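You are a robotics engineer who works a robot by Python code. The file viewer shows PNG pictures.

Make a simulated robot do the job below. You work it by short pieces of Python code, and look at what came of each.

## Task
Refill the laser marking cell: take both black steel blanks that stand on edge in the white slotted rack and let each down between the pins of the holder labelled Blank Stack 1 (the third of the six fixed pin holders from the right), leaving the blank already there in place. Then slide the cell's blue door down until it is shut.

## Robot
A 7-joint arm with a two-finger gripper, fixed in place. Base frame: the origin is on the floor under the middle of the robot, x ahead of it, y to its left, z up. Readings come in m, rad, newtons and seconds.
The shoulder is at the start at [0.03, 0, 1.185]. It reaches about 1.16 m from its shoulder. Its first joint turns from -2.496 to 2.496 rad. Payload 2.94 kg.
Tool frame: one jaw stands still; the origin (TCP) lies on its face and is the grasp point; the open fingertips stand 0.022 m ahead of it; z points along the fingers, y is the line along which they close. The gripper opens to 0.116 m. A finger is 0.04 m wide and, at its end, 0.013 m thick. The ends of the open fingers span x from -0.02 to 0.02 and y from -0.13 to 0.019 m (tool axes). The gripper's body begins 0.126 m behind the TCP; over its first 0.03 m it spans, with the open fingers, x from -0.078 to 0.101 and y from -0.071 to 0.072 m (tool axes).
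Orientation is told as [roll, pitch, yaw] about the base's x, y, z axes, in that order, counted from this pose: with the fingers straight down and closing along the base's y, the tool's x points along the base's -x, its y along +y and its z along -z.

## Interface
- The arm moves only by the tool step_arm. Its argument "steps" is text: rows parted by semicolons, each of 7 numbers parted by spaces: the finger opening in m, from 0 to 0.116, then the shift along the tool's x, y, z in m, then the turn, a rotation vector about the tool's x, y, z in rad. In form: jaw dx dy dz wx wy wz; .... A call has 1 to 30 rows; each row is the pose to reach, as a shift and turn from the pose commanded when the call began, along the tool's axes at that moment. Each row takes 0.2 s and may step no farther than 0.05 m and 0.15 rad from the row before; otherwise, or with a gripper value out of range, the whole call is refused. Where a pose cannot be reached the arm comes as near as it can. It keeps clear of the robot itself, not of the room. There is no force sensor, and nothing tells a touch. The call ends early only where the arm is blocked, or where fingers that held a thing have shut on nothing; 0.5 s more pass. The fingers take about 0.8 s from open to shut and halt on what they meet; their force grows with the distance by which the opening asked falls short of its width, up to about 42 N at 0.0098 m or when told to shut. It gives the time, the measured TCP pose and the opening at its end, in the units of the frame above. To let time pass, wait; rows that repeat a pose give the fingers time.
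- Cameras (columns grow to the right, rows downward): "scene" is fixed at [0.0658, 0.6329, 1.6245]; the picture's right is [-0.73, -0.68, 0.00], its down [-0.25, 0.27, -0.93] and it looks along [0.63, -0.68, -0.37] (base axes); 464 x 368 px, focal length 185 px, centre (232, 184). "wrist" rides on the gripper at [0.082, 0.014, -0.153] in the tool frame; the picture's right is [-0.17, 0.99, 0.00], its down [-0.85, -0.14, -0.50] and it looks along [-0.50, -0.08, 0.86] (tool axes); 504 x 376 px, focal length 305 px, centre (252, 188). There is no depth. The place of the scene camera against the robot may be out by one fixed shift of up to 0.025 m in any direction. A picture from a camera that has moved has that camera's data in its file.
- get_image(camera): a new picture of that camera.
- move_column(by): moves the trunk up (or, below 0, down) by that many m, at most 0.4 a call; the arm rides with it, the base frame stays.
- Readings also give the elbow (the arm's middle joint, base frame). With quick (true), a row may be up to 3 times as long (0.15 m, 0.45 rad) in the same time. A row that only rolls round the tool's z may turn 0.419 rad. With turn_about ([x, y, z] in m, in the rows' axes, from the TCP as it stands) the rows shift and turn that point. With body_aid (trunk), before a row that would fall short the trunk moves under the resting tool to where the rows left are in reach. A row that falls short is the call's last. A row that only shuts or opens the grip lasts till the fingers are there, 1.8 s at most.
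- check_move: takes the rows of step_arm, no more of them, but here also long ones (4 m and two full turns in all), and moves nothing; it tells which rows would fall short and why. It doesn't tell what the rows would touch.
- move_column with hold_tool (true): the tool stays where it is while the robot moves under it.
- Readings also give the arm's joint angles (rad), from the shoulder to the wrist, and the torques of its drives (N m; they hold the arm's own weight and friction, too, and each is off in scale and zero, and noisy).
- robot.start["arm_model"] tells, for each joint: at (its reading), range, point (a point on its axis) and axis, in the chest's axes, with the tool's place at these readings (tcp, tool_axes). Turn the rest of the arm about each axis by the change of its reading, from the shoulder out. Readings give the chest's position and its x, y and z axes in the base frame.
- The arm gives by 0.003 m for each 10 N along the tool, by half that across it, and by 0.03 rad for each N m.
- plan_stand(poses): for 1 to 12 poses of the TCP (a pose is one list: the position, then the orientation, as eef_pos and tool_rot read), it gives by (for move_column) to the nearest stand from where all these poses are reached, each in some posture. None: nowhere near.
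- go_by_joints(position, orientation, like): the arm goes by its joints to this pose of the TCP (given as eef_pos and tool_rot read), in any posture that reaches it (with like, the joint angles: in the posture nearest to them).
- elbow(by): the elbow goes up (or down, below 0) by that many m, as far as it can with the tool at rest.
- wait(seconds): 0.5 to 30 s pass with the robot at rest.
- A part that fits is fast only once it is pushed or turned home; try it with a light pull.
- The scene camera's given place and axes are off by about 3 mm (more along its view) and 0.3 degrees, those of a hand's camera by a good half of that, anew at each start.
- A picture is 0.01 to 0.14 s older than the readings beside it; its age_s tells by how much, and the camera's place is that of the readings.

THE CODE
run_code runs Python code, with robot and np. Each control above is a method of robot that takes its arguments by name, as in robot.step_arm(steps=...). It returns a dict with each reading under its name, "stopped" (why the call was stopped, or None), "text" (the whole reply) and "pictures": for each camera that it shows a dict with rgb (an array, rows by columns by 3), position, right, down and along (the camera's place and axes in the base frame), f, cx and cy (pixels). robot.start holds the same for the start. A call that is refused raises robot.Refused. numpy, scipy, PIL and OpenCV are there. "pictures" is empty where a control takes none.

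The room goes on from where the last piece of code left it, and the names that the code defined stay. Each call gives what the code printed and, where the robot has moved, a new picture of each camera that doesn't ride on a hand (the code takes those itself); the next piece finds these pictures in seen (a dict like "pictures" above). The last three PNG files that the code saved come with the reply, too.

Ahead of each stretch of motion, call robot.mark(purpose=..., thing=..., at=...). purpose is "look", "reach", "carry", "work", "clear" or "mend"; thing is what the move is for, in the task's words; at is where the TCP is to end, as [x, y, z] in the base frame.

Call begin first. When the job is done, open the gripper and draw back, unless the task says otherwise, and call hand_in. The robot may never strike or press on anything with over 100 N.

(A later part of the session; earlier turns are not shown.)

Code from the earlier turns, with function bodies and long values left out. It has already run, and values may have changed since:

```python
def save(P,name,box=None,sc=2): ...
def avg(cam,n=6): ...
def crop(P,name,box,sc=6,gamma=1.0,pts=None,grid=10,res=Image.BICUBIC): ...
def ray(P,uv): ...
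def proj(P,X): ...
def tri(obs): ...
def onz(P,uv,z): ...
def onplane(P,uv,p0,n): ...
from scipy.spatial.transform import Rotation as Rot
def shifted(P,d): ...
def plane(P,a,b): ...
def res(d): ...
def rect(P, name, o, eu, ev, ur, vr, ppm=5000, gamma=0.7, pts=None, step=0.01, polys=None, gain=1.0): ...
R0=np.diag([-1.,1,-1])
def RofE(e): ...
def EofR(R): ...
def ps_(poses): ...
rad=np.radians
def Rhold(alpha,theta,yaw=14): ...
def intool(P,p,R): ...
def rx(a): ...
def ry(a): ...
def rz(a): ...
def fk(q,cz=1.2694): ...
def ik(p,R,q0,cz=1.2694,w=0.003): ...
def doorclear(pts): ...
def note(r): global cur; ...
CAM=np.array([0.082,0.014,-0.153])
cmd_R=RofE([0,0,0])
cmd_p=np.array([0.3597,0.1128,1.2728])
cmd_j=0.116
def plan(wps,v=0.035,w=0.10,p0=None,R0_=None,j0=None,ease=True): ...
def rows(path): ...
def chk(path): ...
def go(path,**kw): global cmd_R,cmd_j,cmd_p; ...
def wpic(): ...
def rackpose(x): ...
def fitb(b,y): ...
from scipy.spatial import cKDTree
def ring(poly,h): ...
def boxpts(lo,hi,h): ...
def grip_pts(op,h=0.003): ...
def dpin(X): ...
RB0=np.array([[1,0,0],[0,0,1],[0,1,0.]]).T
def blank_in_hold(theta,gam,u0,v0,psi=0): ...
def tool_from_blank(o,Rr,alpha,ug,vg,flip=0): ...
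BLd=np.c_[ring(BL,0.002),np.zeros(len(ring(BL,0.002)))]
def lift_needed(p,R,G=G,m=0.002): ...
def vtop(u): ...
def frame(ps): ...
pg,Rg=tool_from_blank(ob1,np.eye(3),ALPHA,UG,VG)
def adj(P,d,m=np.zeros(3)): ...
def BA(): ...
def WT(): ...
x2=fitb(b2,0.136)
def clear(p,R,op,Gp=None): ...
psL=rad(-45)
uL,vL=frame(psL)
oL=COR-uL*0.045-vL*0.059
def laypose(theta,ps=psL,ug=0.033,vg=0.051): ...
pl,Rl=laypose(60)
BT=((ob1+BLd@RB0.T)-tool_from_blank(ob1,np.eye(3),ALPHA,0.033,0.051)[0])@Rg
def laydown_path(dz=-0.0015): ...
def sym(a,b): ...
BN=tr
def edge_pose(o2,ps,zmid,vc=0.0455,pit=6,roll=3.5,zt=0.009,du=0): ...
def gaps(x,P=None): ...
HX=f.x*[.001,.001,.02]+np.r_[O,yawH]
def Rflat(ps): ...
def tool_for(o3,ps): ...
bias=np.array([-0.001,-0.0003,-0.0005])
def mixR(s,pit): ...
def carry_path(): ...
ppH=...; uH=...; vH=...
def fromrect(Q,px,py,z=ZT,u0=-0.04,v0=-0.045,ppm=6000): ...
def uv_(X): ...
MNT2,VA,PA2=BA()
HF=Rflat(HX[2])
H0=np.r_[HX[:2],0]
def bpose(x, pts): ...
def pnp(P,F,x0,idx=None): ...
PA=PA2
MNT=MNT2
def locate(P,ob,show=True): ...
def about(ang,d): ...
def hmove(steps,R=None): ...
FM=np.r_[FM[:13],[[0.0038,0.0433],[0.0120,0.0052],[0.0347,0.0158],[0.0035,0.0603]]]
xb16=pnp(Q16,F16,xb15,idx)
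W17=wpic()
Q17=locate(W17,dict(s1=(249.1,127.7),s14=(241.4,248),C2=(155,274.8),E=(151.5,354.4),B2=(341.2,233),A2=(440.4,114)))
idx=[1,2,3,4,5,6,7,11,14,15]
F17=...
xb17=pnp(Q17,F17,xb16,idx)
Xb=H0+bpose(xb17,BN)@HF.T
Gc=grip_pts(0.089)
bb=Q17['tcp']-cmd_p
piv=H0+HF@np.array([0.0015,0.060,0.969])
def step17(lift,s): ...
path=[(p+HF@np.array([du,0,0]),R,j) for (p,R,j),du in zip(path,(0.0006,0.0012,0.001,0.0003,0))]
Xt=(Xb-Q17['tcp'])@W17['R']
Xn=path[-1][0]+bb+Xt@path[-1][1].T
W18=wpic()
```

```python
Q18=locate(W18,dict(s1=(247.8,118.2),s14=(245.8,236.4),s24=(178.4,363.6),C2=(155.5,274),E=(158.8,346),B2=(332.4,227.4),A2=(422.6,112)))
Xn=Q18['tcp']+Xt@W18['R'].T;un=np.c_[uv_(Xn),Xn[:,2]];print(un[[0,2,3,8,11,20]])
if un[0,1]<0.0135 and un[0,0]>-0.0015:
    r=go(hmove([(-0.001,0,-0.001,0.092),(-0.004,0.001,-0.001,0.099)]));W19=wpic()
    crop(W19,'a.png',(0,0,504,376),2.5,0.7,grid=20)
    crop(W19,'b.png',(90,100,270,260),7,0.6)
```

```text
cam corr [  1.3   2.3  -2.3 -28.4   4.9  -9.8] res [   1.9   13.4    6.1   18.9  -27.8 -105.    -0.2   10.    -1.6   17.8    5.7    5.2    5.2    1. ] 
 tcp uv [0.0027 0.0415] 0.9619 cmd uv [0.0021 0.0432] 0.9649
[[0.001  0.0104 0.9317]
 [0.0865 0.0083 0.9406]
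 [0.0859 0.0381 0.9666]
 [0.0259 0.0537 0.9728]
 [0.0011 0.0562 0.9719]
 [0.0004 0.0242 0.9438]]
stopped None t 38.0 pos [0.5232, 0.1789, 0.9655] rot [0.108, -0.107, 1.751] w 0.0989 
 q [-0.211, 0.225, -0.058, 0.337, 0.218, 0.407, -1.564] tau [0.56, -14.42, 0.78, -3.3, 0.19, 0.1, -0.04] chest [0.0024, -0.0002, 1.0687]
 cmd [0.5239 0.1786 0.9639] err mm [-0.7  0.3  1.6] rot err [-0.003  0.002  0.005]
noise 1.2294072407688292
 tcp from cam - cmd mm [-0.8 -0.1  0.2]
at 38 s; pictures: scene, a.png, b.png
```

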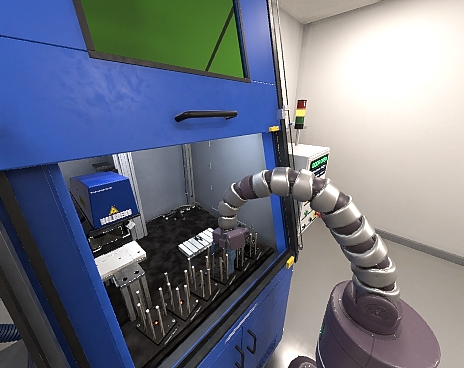

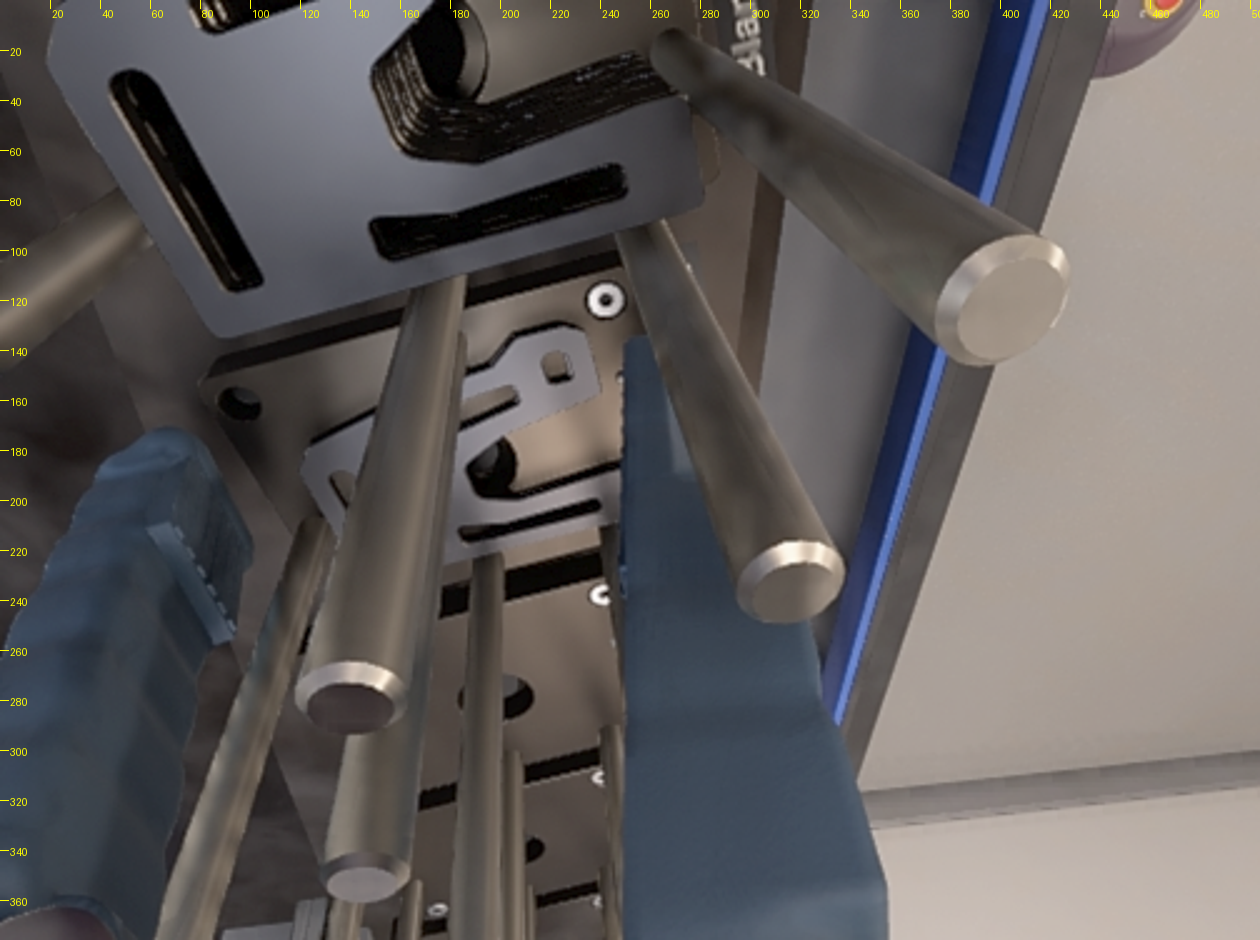

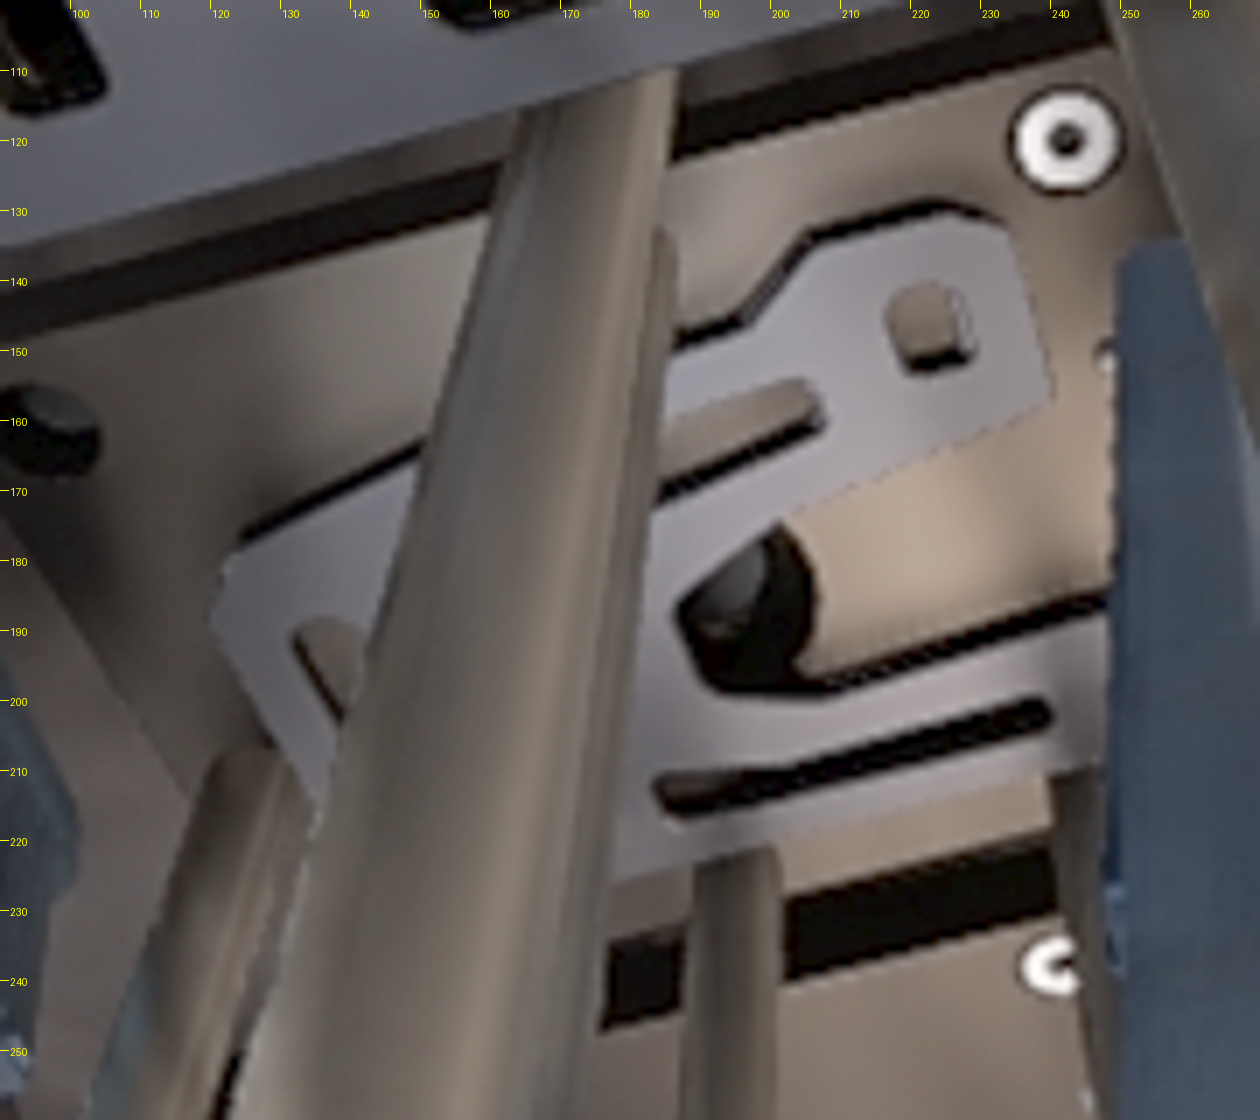

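```python
Q19=locate(W19,dict(s1=(242.2,120),s14=(241,238),C2=(140,284),E=(147,353.6),B2=(316.6,236.6),A2=(404.8,123)))
rect(Q19,'a.png',np.r_[HX[:2],0.9328],np.r_[uH,0],np.r_[vH,0],(-0.025,0.11),(-0.025,0.085),ppm=8000,polys=[BN],pts=ppH+[(0.0127,0.0538)])
ZR=0.9238
Rs=cmd_R.copy()
pathA=plan([(cmd_p+np.r_[vH*0.004,0.03],Rs,0.099),(cmd_p+np.r_[vH*0.005,0.128],ry(rad(-4))@Rs,0.099)],v=[0.018,0.03])
g2=np.array([0.8028,0.1396,0.954])
def between(Ra,Rb,s): return Ra@Rot.from_rotvec(s*Rot.from_matrix(Ra.T@Rb).as_rotvec()).as_matrix()
pathB=plan([((0.56,0.168,1.115),ry(rad(-10))@between(Rs,Rg,0.15),0.09),((0.66,0.158,1.115),ry(rad(-14))@between(Rs,Rg,0.55),0.065),((0.755,0.15,1.05),ry(rad(-5))@between(Rs,Rg,0.92),0.04),(g2+[-0.016,0.009,0.04],Rg,0.03),(g2+[0,0.003,0.001],Rg,0.018)],v=[0.03,0.035,0.035,0.028,0.017],w=0.135,p0=pathA[-1][0],R0_=pathA[-1][1],j0=0.099)
t=chk(pathA+pathB[:30-len(pathA)]);print(len(pathA),len(pathB))
B2p=x2[:3]+[0,0,0.001]+BLd@RB0.T
for p,R,j in pathA+pathB:
    Gj=grip_pts(j);print(p,round(j,3),clear(p+bias,R,0,Gj)[:2],cKDTree(B2p).query(Gj@R.T+p+bias)[0].min().round(4))
```

```text
cam corr [ 1.   1.3 -1.7  0.5  1.   0.2] res [ 1.4  0.5  3.1  1.2  0.3 -1.5 -3.1 -0.3  1.2 -0.4 -1.1  1.1] 
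 tcp uv [-0.0014  0.0431] 0.9624 cmd uv [-0.0019  0.0442] 0.9639
25 rows; every row is in reach ; door clearance 0.108 q end [ 0.05  0.4  -0.18  0.09  0.02  0.41  0.3 ]
6 19
[0.5242 0.1771 0.9713] 0.099 [0.006  0.1234] 0.1435
[0.5248 0.1749 0.9897] 0.099 [0.0085 0.1277] 0.1425
[0.5249 0.1744 1.0128] 0.099 [0.0091 0.1371] 0.1453
[0.525  0.174  1.0408] 0.099 [0.0098 0.1534] 0.1528
[0.5251 0.1738 1.0737] 0.099 [0.0098 0.1779] 0.1687
[0.5251 0.1738 1.0919] 0.099 [0.0144 0.1931] 0.1802
[0.5323 0.1724 1.0986] 0.097 [0.0211 0.1976] 0.1806
[0.5471 0.1699 1.1108] 0.093 [0.0302 0.2067] 0.1834
[0.5629 0.1676 1.115 ] 0.089 [0.0305 0.2085] 0.1815
[0.5797 0.1656 1.115 ] 0.085 [0.0285 0.2059] 0.177
[0.5972 0.1638 1.115 ] 0.081 [0.033  0.2026] 0.1728
[0.6154 0.162  1.115 ] 0.076 [0.0355 0.1983] 0.1683
[0.6338 0.1604 1.115 ] 0.072 [0.0391 0.1934] 0.1632
[0.6522 0.1587 1.115 ] 0.067 [0.0483 0.1879] 0.1572
[0.6708 0.157  1.1137] 0.062 [0.0605 0.181 ] 0.1499
[0.6903 0.1552 1.1059] 0.057 [0.0719 0.1682] 0.1369
[0.7101 0.1534 1.0929] 0.052 [0.0821 0.1507] 0.1194
[0.7293 0.1518 1.0765] 0.047 [0.0926 0.1297] 0.097
[0.747  0.1505 1.0588] 0.042 [0.0899 0.1087] 0.0735
[0.7626 0.1497 1.0399] 0.038 [0.0727 0.0885] 0.0503
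[0.777  0.1492 1.0145] 0.034 [0.0562 0.0634] 0.0234
[0.7877 0.1485 0.9921] 0.03 [0.0458 0.0411] 0.0107
[0.7954 0.1468 0.9751] 0.025 [0.0411 0.0241] 0.009
[0.8011 0.1442 0.9608] 0.02 [0.0408 0.0098] 0.0064
[0.8028 0.1426 0.955 ] 0.018 [0.04  0.004] 0.0048
at 38 s; pictures: scene, a.png
```

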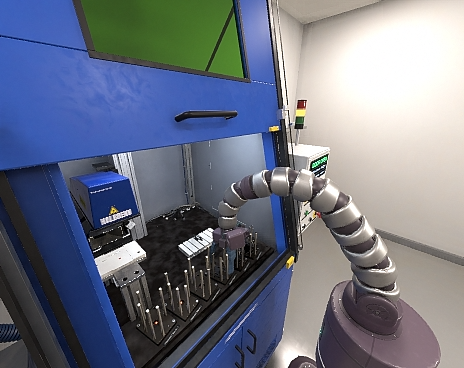

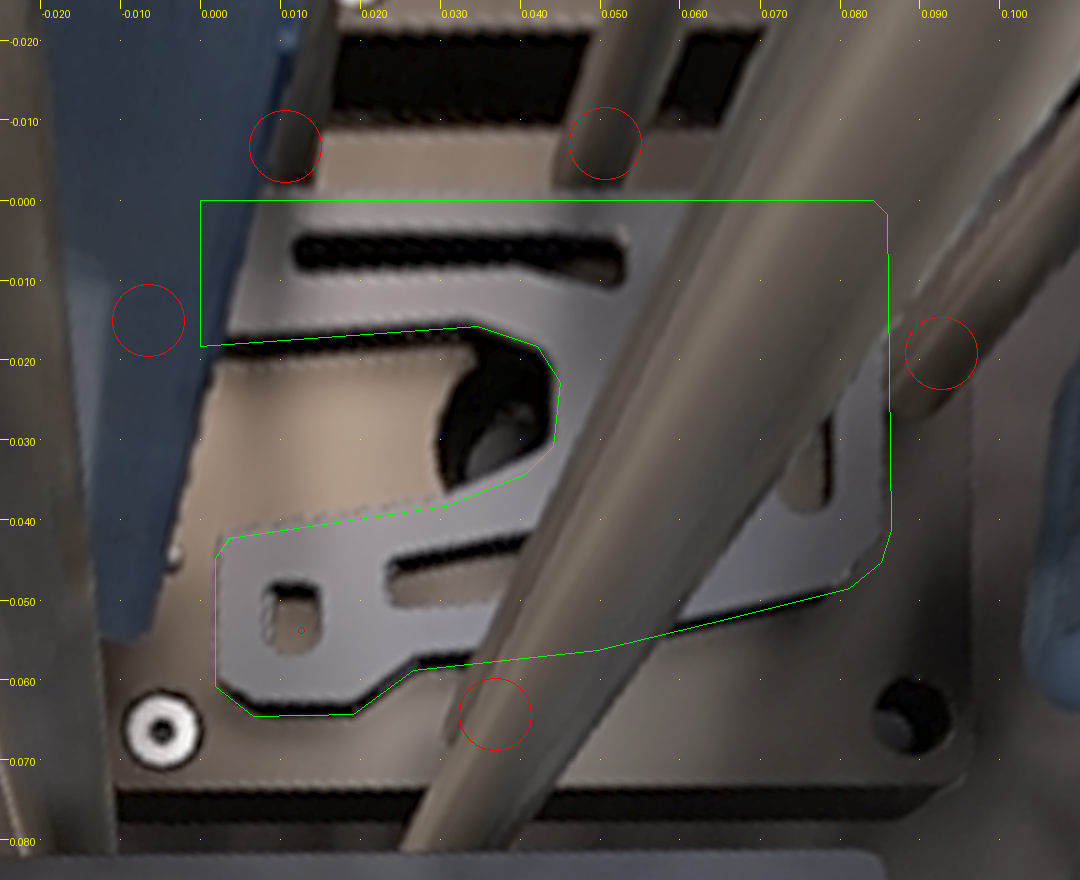

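```python
robot.mark(purpose='clear',thing='first blank in Blank Stack 1',at=pathA[-1][0].tolist())
r=go(pathA)
if not r['stopped']:
    W20=wpic()
    robot.mark(purpose='reach',thing='second black steel blank in the white rack',at=g2.tolist())
    r=go(pathB);W21=wpic()
    crop(W20,'a.png',(100,40,300,220),6,0.7)
    crop(W21,'b.png',(60,20,290,220),5,0.7,pts=[(231.5,80),(232.3,96.2),(234.2,130),(234.7,151.5),(236.5,163)])
```

```text
stopped None t 39.7 pos [0.5245, 0.1742, 1.0948] rot [0.033, -0.093, 1.757] w 0.0989 
 q [-0.204, 0.171, -0.051, 0.291, 0.187, 0.497, -1.52] tau [0.17, -12.77, 1.21, -5.97, 0.23, 0.15, -0.1] chest [0.0023, -0.0003, 1.0687]
 cmd [0.5251 0.1738 1.0919] err mm [-0.6  0.4  2.9] rot err [-0.003 -0.004  0.003]
noise 8.349562021957114
 tcp from cam - cmd mm [-0.1 -0.8  0.7]
stopped None t 44.3 pos [0.8026, 0.1414, 0.9575] rot [-0.001, -0.345, -0.001] w 0.017 
 q [0.164, 0.401, -0.253, 0.079, 0.061, 0.417, 0.335] tau [0.26, -17.79, 2.04, -4.92, -0.29, -0.68, -0.02] chest [0.003, -0.0005, 1.0687]
 cmd [0.8028 0.1426 0.955 ] err mm [-0.2 -1.2  2.5] rot err [-0.001  0.004 -0.001]
noise 1.1774268177741598
 tcp from cam - cmd mm [ 0.2 -1.9  1.4]
at 44 s; pictures: scene, a.png, b.png
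```

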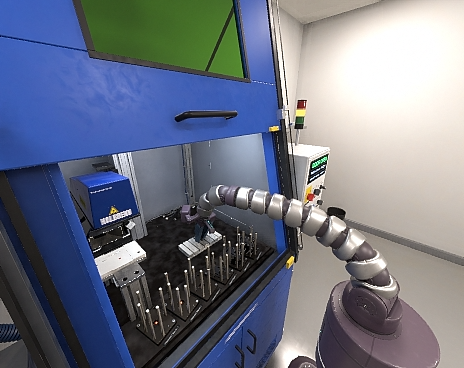

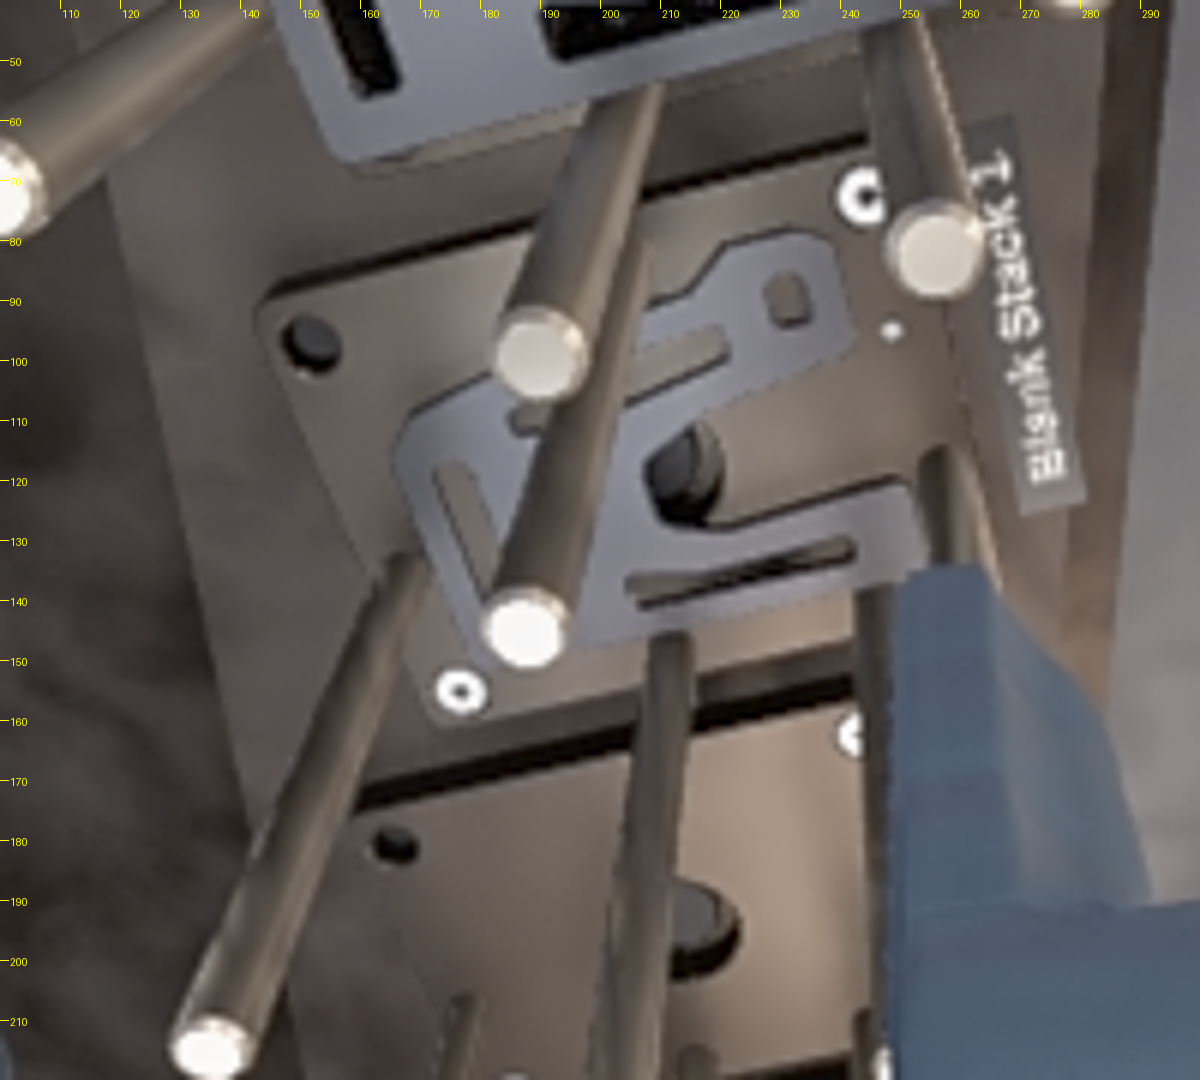

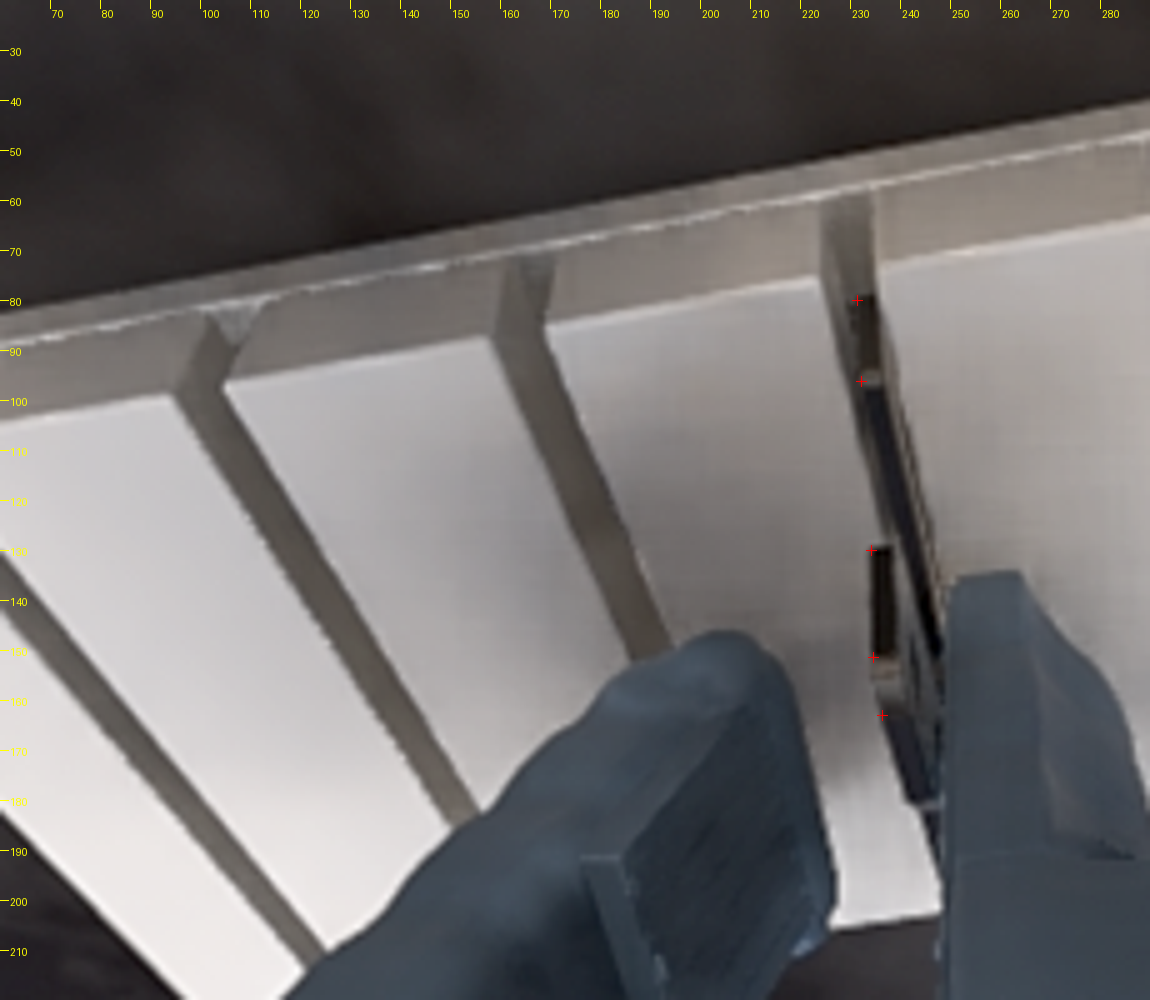

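```python
print('foot',tri([(VA[6],(158.5,156.8)),(VA[7],(182.7,126.5)),(VA[8],(166,145))]),PA['rFR'])
p=cmd_p+[0,-0.002,-0.0017]
r=go([(p,cmd_R,0.012),(p,cmd_R,0.0)]);W22=wpic()
crop(W22,'a.png',(140,30,320,260),5,0.6,pts=[(236,80),(237,96.3),(239.3,131),(240.5,152.5)])
pl2=np.array([0.7737,0.0379,0.9695])+np.r_[uL*0.003+vL*0.003,0]
wps=[(cmd_p+[-0.002,0,0.03],cmd_R,0),((0.79,0.10,1.003),laypose(77,rad(-20))[1],0),(pl2+[0.001,0.003,0.018],laypose(61,rad(-43))[1],0),(pl2,Rl,0)]
path=plan(wps,v=[0.015,0.03,0.03,0.01],w=0.11);t=chk(path)
cl=np.array([np.r_[clear(p,R,0.003)[:2],clear(p,R,0,BT)[1]] for p,R,j in path]);print(cl.T)
if 0.002<r['gripper_width']<0.005 and 'every row' in t and cl[:,0].min()>0.012:
    robot.mark(purpose='carry',thing='second blank, laid flat on the rack corner to grip it by its ends',at=pl2.tolist())
    r=go(path);W23=wpic();crop(W23,'b.png',(140,30,320,260),5,0.6,pts=[(236,80),(237,96.3),(239.3,131),(240.5,152.5),(173.2,177.2)])
```

```text
foot (array([0.7556, 0.0049, 0.899 ]), [array([ 0.1, -0. ]), array([-0.1, -0.4]), array([0.1, 0.4])]) [0.756  0.005  0.9245]
stopped None t 44.9 pos [0.8045, 0.1406, 0.9547] rot [-0.001, -0.345, -0.001] w 0.0031 
 q [0.166, 0.405, -0.253, 0.077, 0.058, 0.417, 0.333] tau [0.92, -18.59, 2.07, -5.7, -0.24, -0.84, -0.06] chest [0.0033, 0.0, 1.0681]
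 cmd [0.8028 0.1406 0.9533] err mm [1.7 0.  1.4] rot err [-0.001  0.004 -0.001]
noise 2.522059942809567
 tcp from cam - cmd mm [ 1.  -1.9  0.8]
14 rows; every row is in reach ; door clearance 0.202 q end [ 0.11  0.26 -0.11  0.35  0.52  0.13  0.55]
[[0.0426 0.0468 0.0498 0.0508 0.051  0.0508 0.0492 0.0449 0.0398 0.0368 0.0302 0.0256 0.0187 0.0152]
 [0.0113 0.0261 0.0354 0.0423 0.0481 0.0521 0.0533 0.0524 0.0502 0.047  0.0429 0.0374 0.028  0.0226]
 [0.     0.0018 0.011  0.0179 0.0236 0.0278 0.0293 0.0288 0.0271 0.0245 0.0208 0.0156 0.0063 0.0009]]
stopped None t 48.0 pos [0.7715, 0.0318, 0.9716] rot [0.546, -0.307, -0.962] w 0.0029 
 q [0.049, 0.257, -0.056, 0.356, 0.403, 0.117, 0.595] tau [0.01, -18.99, 0.22, -6.3, 0.14, -1.46, -0.08] chest [0.003, -0.0004, 1.0681]
 cmd [0.7737 0.0337 0.9695] err mm [-2.2 -1.9  2.1] rot err [-0.008  0.     0.002]
noise 1.379832118826417
 tcp from cam - cmd mm [-1.5 -2.   0.6]
at 48 s; pictures: scene, a.png, b.png
```

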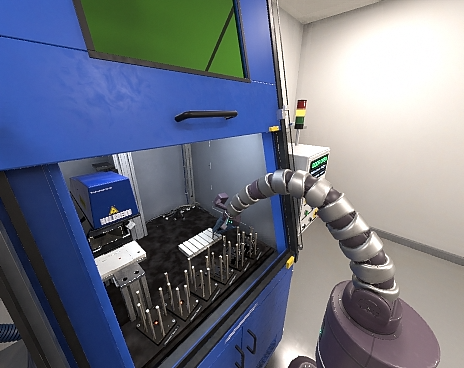

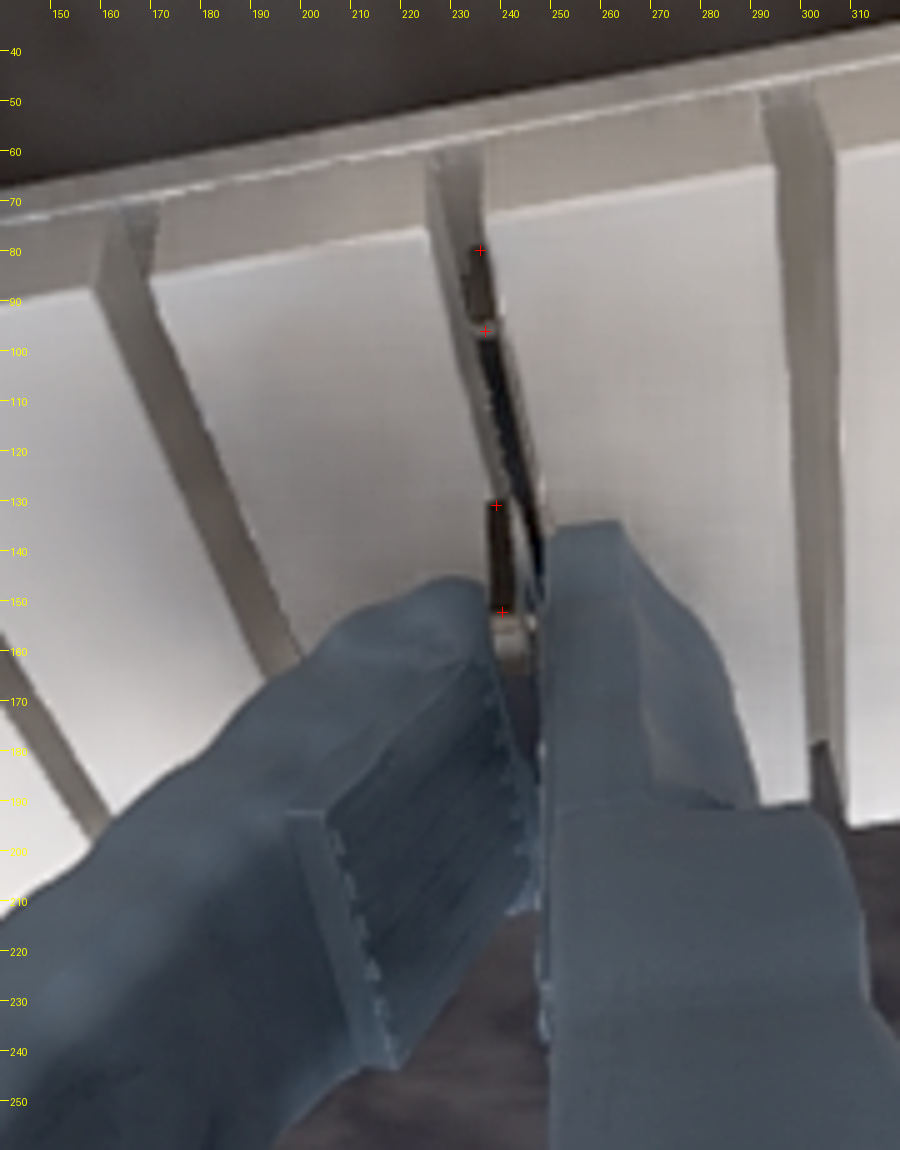

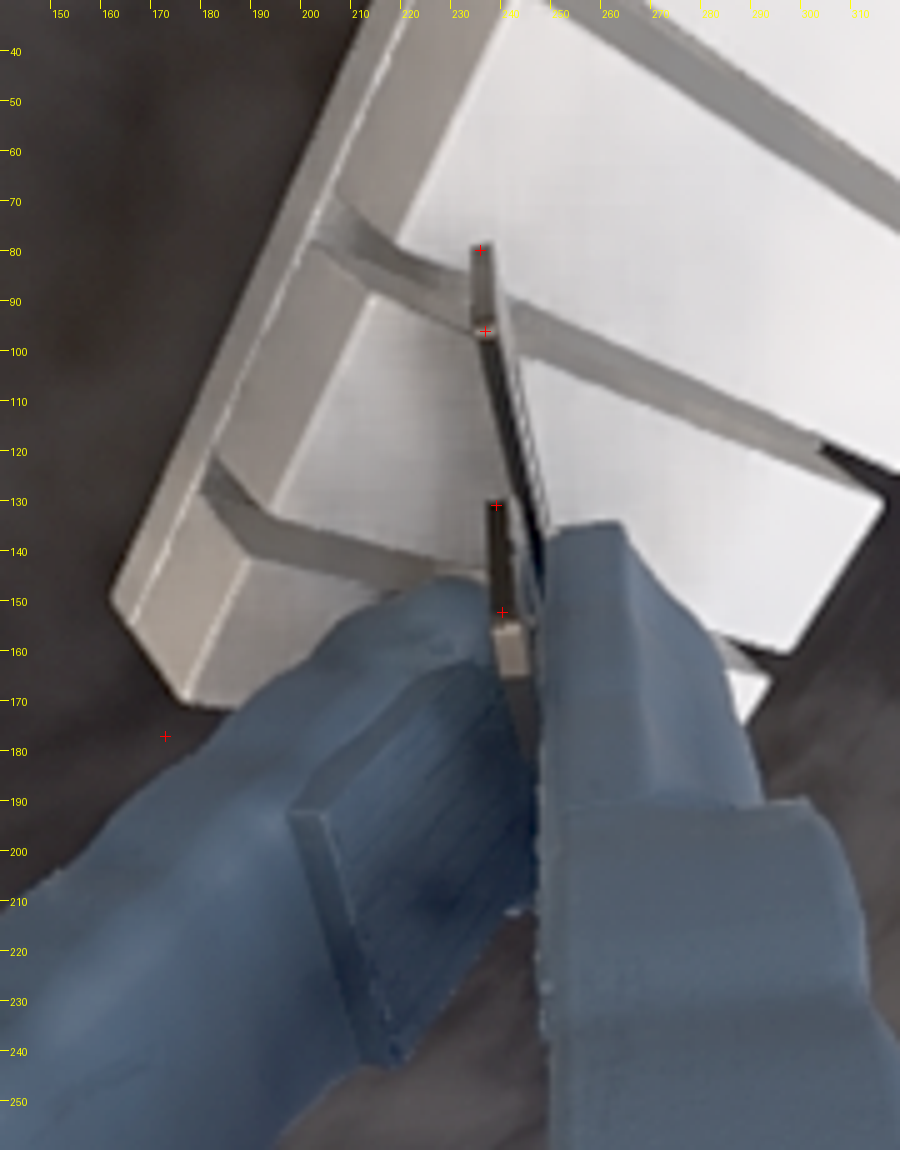

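```python
ZR=0.9245;COR=np.array([0.756,0.005])
def edge_pose(o2,ps,zmid,vc=0.0455,pit=2.2,roll=3.5,zt=0.0,du=0):
    u,v=frame(ps);R=rz(ps)@rx(rad(roll))@ry(rad(pit))@rz(np.pi/2)@R0
    return np.r_[o2+u*(0.0035+du)+v*vc,zmid]-R[:,2]*zt,R
def laydown_path(dz=0):
    up=np.r_[vL*0.5,0.866];p0=cmd_p+[0,0,dz]
    pa=[(p0+up*s,cmd_R,j) for s,j in((0.0005,0.011),(0.004,0.014),(0.010,0.019),(0.016,0.028),(0.022,0.042),(0.029,0.056))]
    pe,Re=edge_pose(oL,psL,ZR+0.0014,du=-0.010)
    pa+=plan([(pe-bias+[0,0,0.042],Re,0.105)],w=0.135,p0=pa[-1][0],R0_=pa[-1][1],j0=pa[-1][2])
    return pa
path=laydown_path();t=chk(path)
cl=np.array([clear(p+bias,R,max(j,0.003)) for p,R,j in path]);print(cl.T[:2])
if 'every row' in t and cl[:,0].min()>0.01 and cl[:,1].min()>0.012:
    r=go(path);W24=wpic()
    crop(W24,'a.png',(0,0,504,376),2.5,0.7,grid=20)
    rect(adj(W24,np.zeros(6),MNT),'b.png',np.r_[oL,ZR+0.0027],np.r_[uL,0],np.r_[vL,0],(-0.03,0.12),(-0.03,0.1),ppm=7000,polys=[BN],pts=[(0.0127,0.0538)])
```

```text
20 rows; every row is in reach ; door clearance 0.198 q end [ 0.07  0.42 -0.07  0.02  0.11  0.58 -0.7 ]
[[0.0139 0.015  0.016  0.0186 0.0227 0.0282 0.0304 0.0373 0.0308 0.0244 0.0211 0.0226 0.027  0.0312 0.0352 0.0386 0.0427 0.0483 0.0546 0.0579]
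 [0.0162 0.017  0.0188 0.0203 0.0241 0.0309 0.0318 0.0344 0.0374 0.0382 0.0371 0.0364 0.0354 0.0343 0.033  0.0315 0.0297 0.0277 0.0264 0.0262]]
stopped None t 53.3 pos [0.7309, 0.0512, 0.9716] rot [0.037, -0.061, 0.784] w 0.103 
 q [0.11, 0.41, -0.096, 0.044, 0.134, 0.569, -0.693] tau [0.67, -18.81, 1.38, -4.24, 0.07, -0.14, -0.05] chest [0.0033, -0.0003, 1.068]
 cmd [0.7308 0.0503 0.9684] err mm [0.1 0.9 3.2] rot err [-0.001 -0.001 -0.001]
noise 2.8558706993593086
 tcp from cam - cmd mm [-0.5  0.9  1.2]
at 53 s; pictures: scene, a.png, b.png
```

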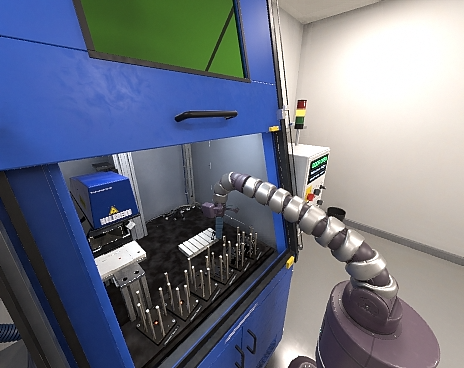

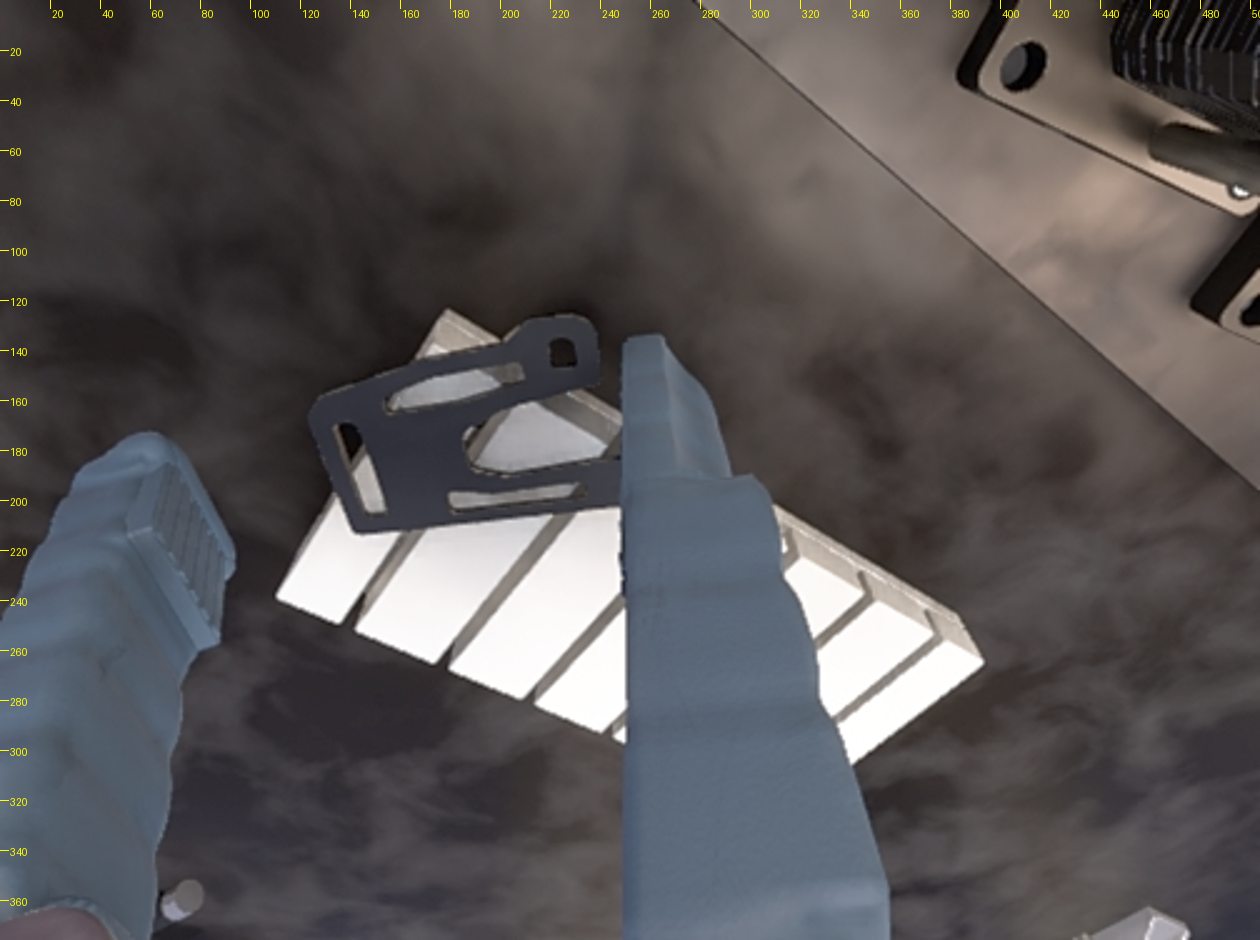

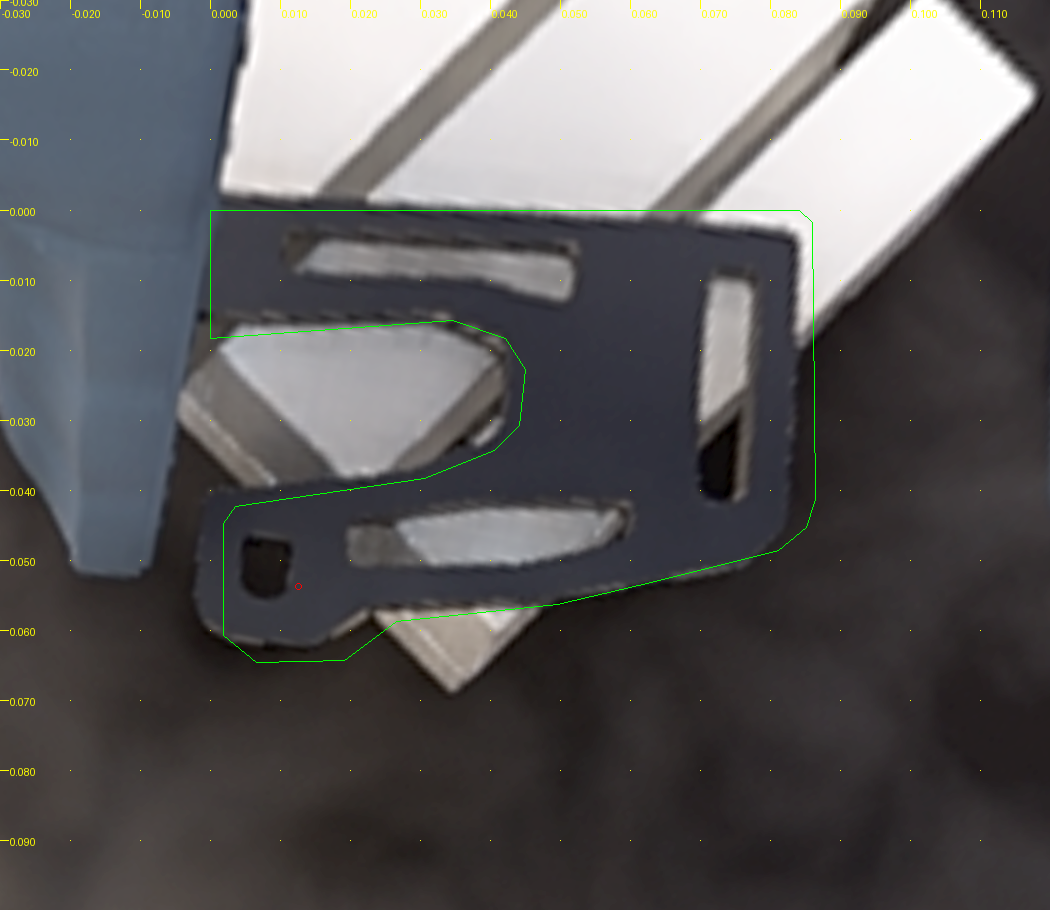

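```python
ps2=psL-rad(3.7);u2,v2=frame(ps2);oF2=oL-uL*0.0012-vL*0.0031
bl=np.r_[(W24['position']-W24['R']@CAM-W24['cp'])[:2],0]
pe,Re=edge_pose(oF2,ps2,ZR+0.0014,du=-0.006,vc=0.046)
path=plan([(pe-bl+[0,0,0.028],Re,0.103),(pe-bl,Re,0.103)],v=0.013,w=0.05);t=chk(path)
print(clear(pe,Re,0.103),clear(edge_pose(oF2+uL*0.002,ps2,ZR+0.0014,vc=0.046)[0],Re,0.087))
if 'every row' in t:
    robot.mark(purpose='reach',thing='second blank, by its two ends',at=pe.tolist())
    r=go(path);W25=wpic()
    crop(W25,'a.png',(0,0,504,376),2.5,0.7,grid=20)
    rect(adj(W25,np.zeros(6),MNT),'b.png',np.r_[oF2,ZR+0.0027],np.r_[u2,0],np.r_[v2,0],(-0.03,0.12),(-0.03,0.1),ppm=7000,polys=[BN],pts=FM)
    t25=W25['position']-W25['R']@CAM;print('tcp in blank',(t25[:2]-oF2)@u2,(t25[:2]-oF2)@v2,t25[2])
```

```text
5 rows; every row is in reach ; door clearance 0.237 q end [ 0.1   0.43 -0.1   0.06  0.12  0.54 -0.64]
[ 0.0261  0.0103 -0.0458  0.9029] [ 0.0338  0.0049 -0.0399  0.9029]
stopped None t 55.5 pos [0.7319, 0.0511, 0.9283] rot [0.041, -0.058, 0.72] w 0.103 
 q [0.105, 0.414, -0.098, 0.075, 0.129, 0.524, -0.641] tau [0.98, -18.29, 0.9, -5.55, 0.17, 0.1, -0.1] chest [0.0032, -0.0003, 1.068]
 cmd [0.7322 0.0512 0.9259] err mm [-0.3 -0.1  2.4] rot err [-0.     0.004 -0.001]
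noise 3.169089205117669
 tcp from cam - cmd mm [-2.2 -1.5  0.9]
tcp in blank -0.0017868910520601054 0.04890900991829458 0.9267660957907585
at 56 s; pictures: scene, a.png, b.png
```

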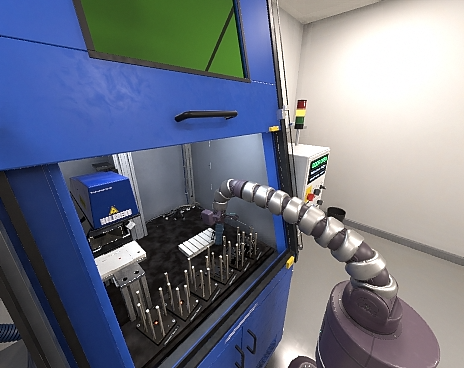

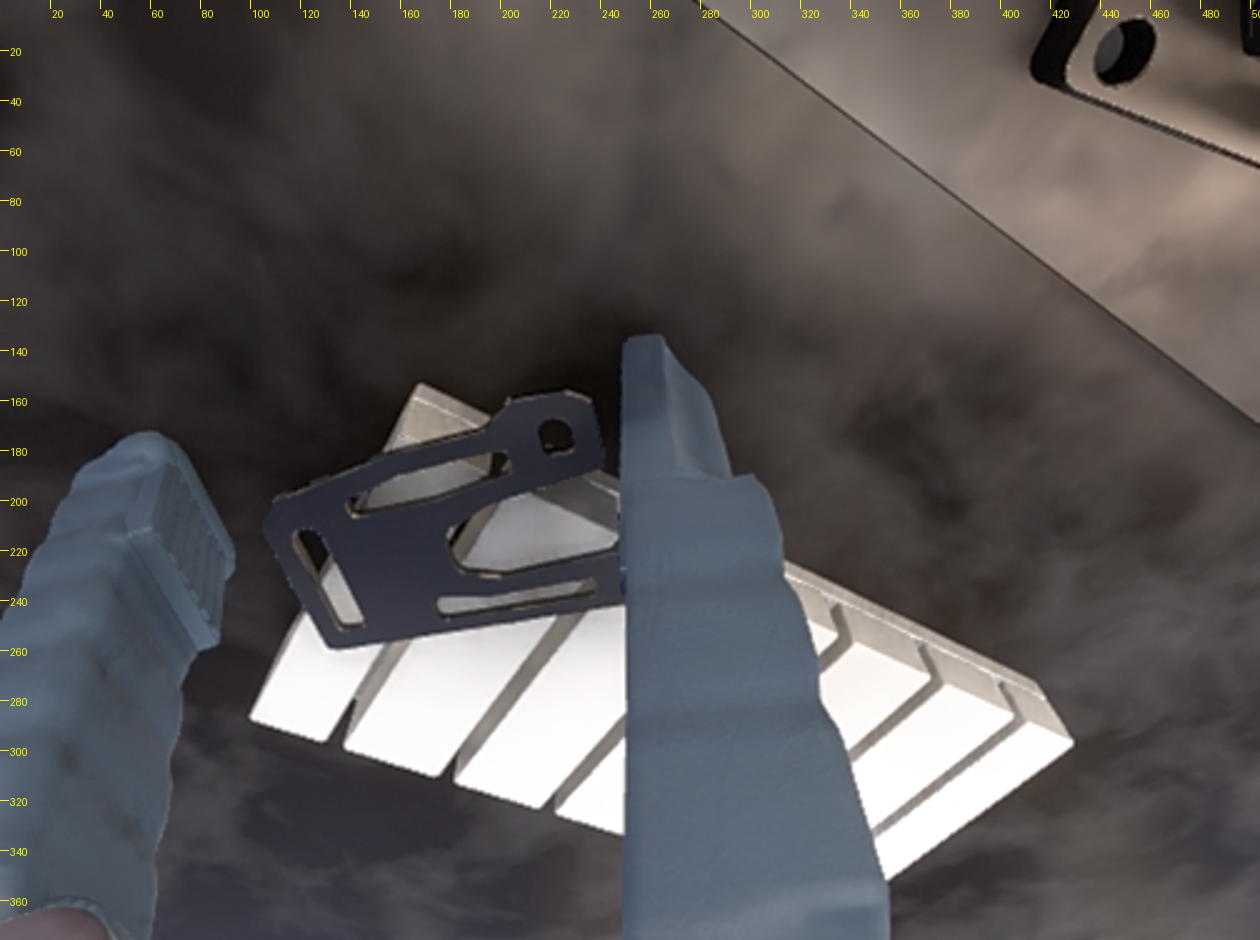

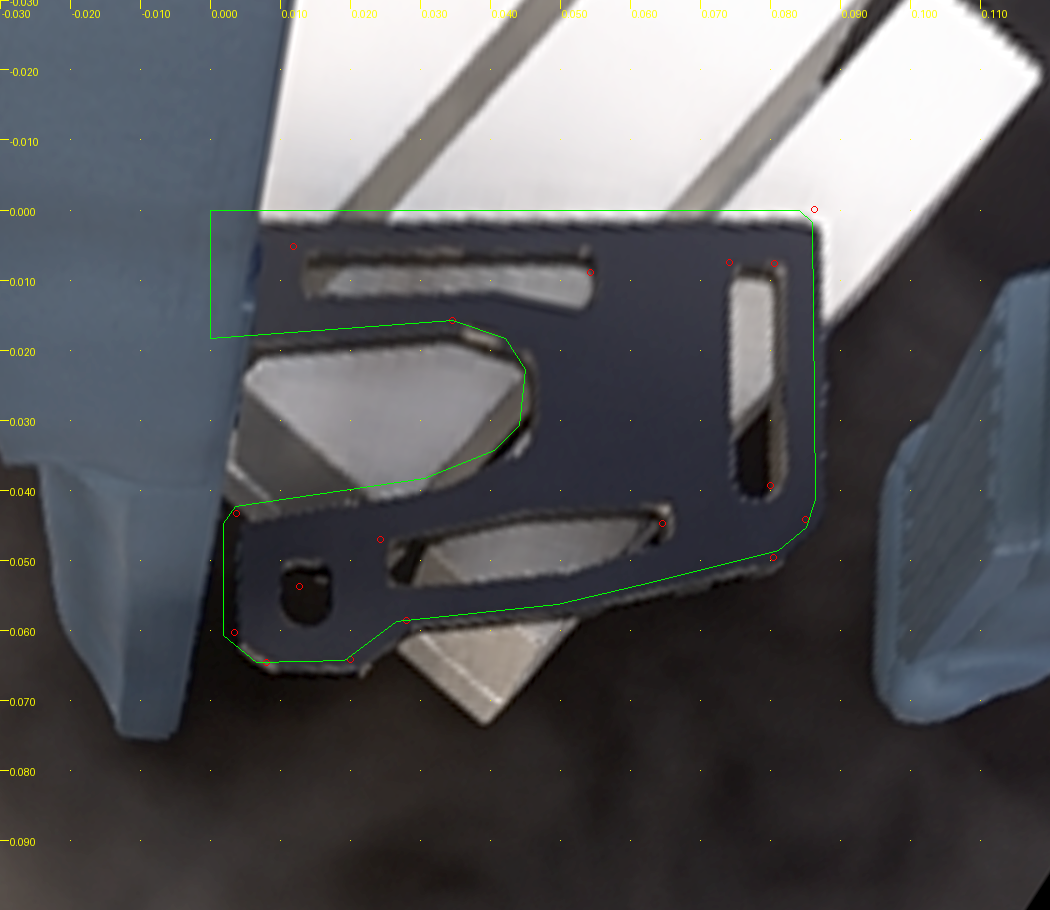

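```python
p=cmd_p+np.r_[u2*0.007-v2*0.001,0]
r=go([(cmd_p*0.3+p*0.7,cmd_R,0.097),(p,cmd_R,0.089),(p,cmd_R,0.074)]);W26=wpic()
crop(W26,'a.png',(100,130,270,280),7,0.6)
rect(adj(W26,np.zeros(6),MNT),'b.png',np.r_[oF2,ZR+0.0027],np.r_[u2,0],np.r_[v2,0],(-0.03,0.12),(-0.03,0.1),ppm=7000,polys=[BN],pts=FM)
```

```text
stopped None t 56.7 pos [0.7369, 0.046, 0.9281] rot [0.042, -0.056, 0.72] w 0.0826 
 q [0.108, 0.426, -0.093, 0.054, 0.12, 0.539, -0.642] tau [-0.02, -18.69, 0.49, -4.32, 0.24, -0.15, -0.07] chest [0.0032, -0.0004, 1.068]
 cmd [0.7376 0.0466 0.9259] err mm [-0.7 -0.6  2.2] rot err [-0.001  0.006 -0.001]
noise 1.509944876082286
 tcp from cam - cmd mm [-1.4 -0.1  1.2]
at 57 s; pictures: scene, a.png, b.png
```

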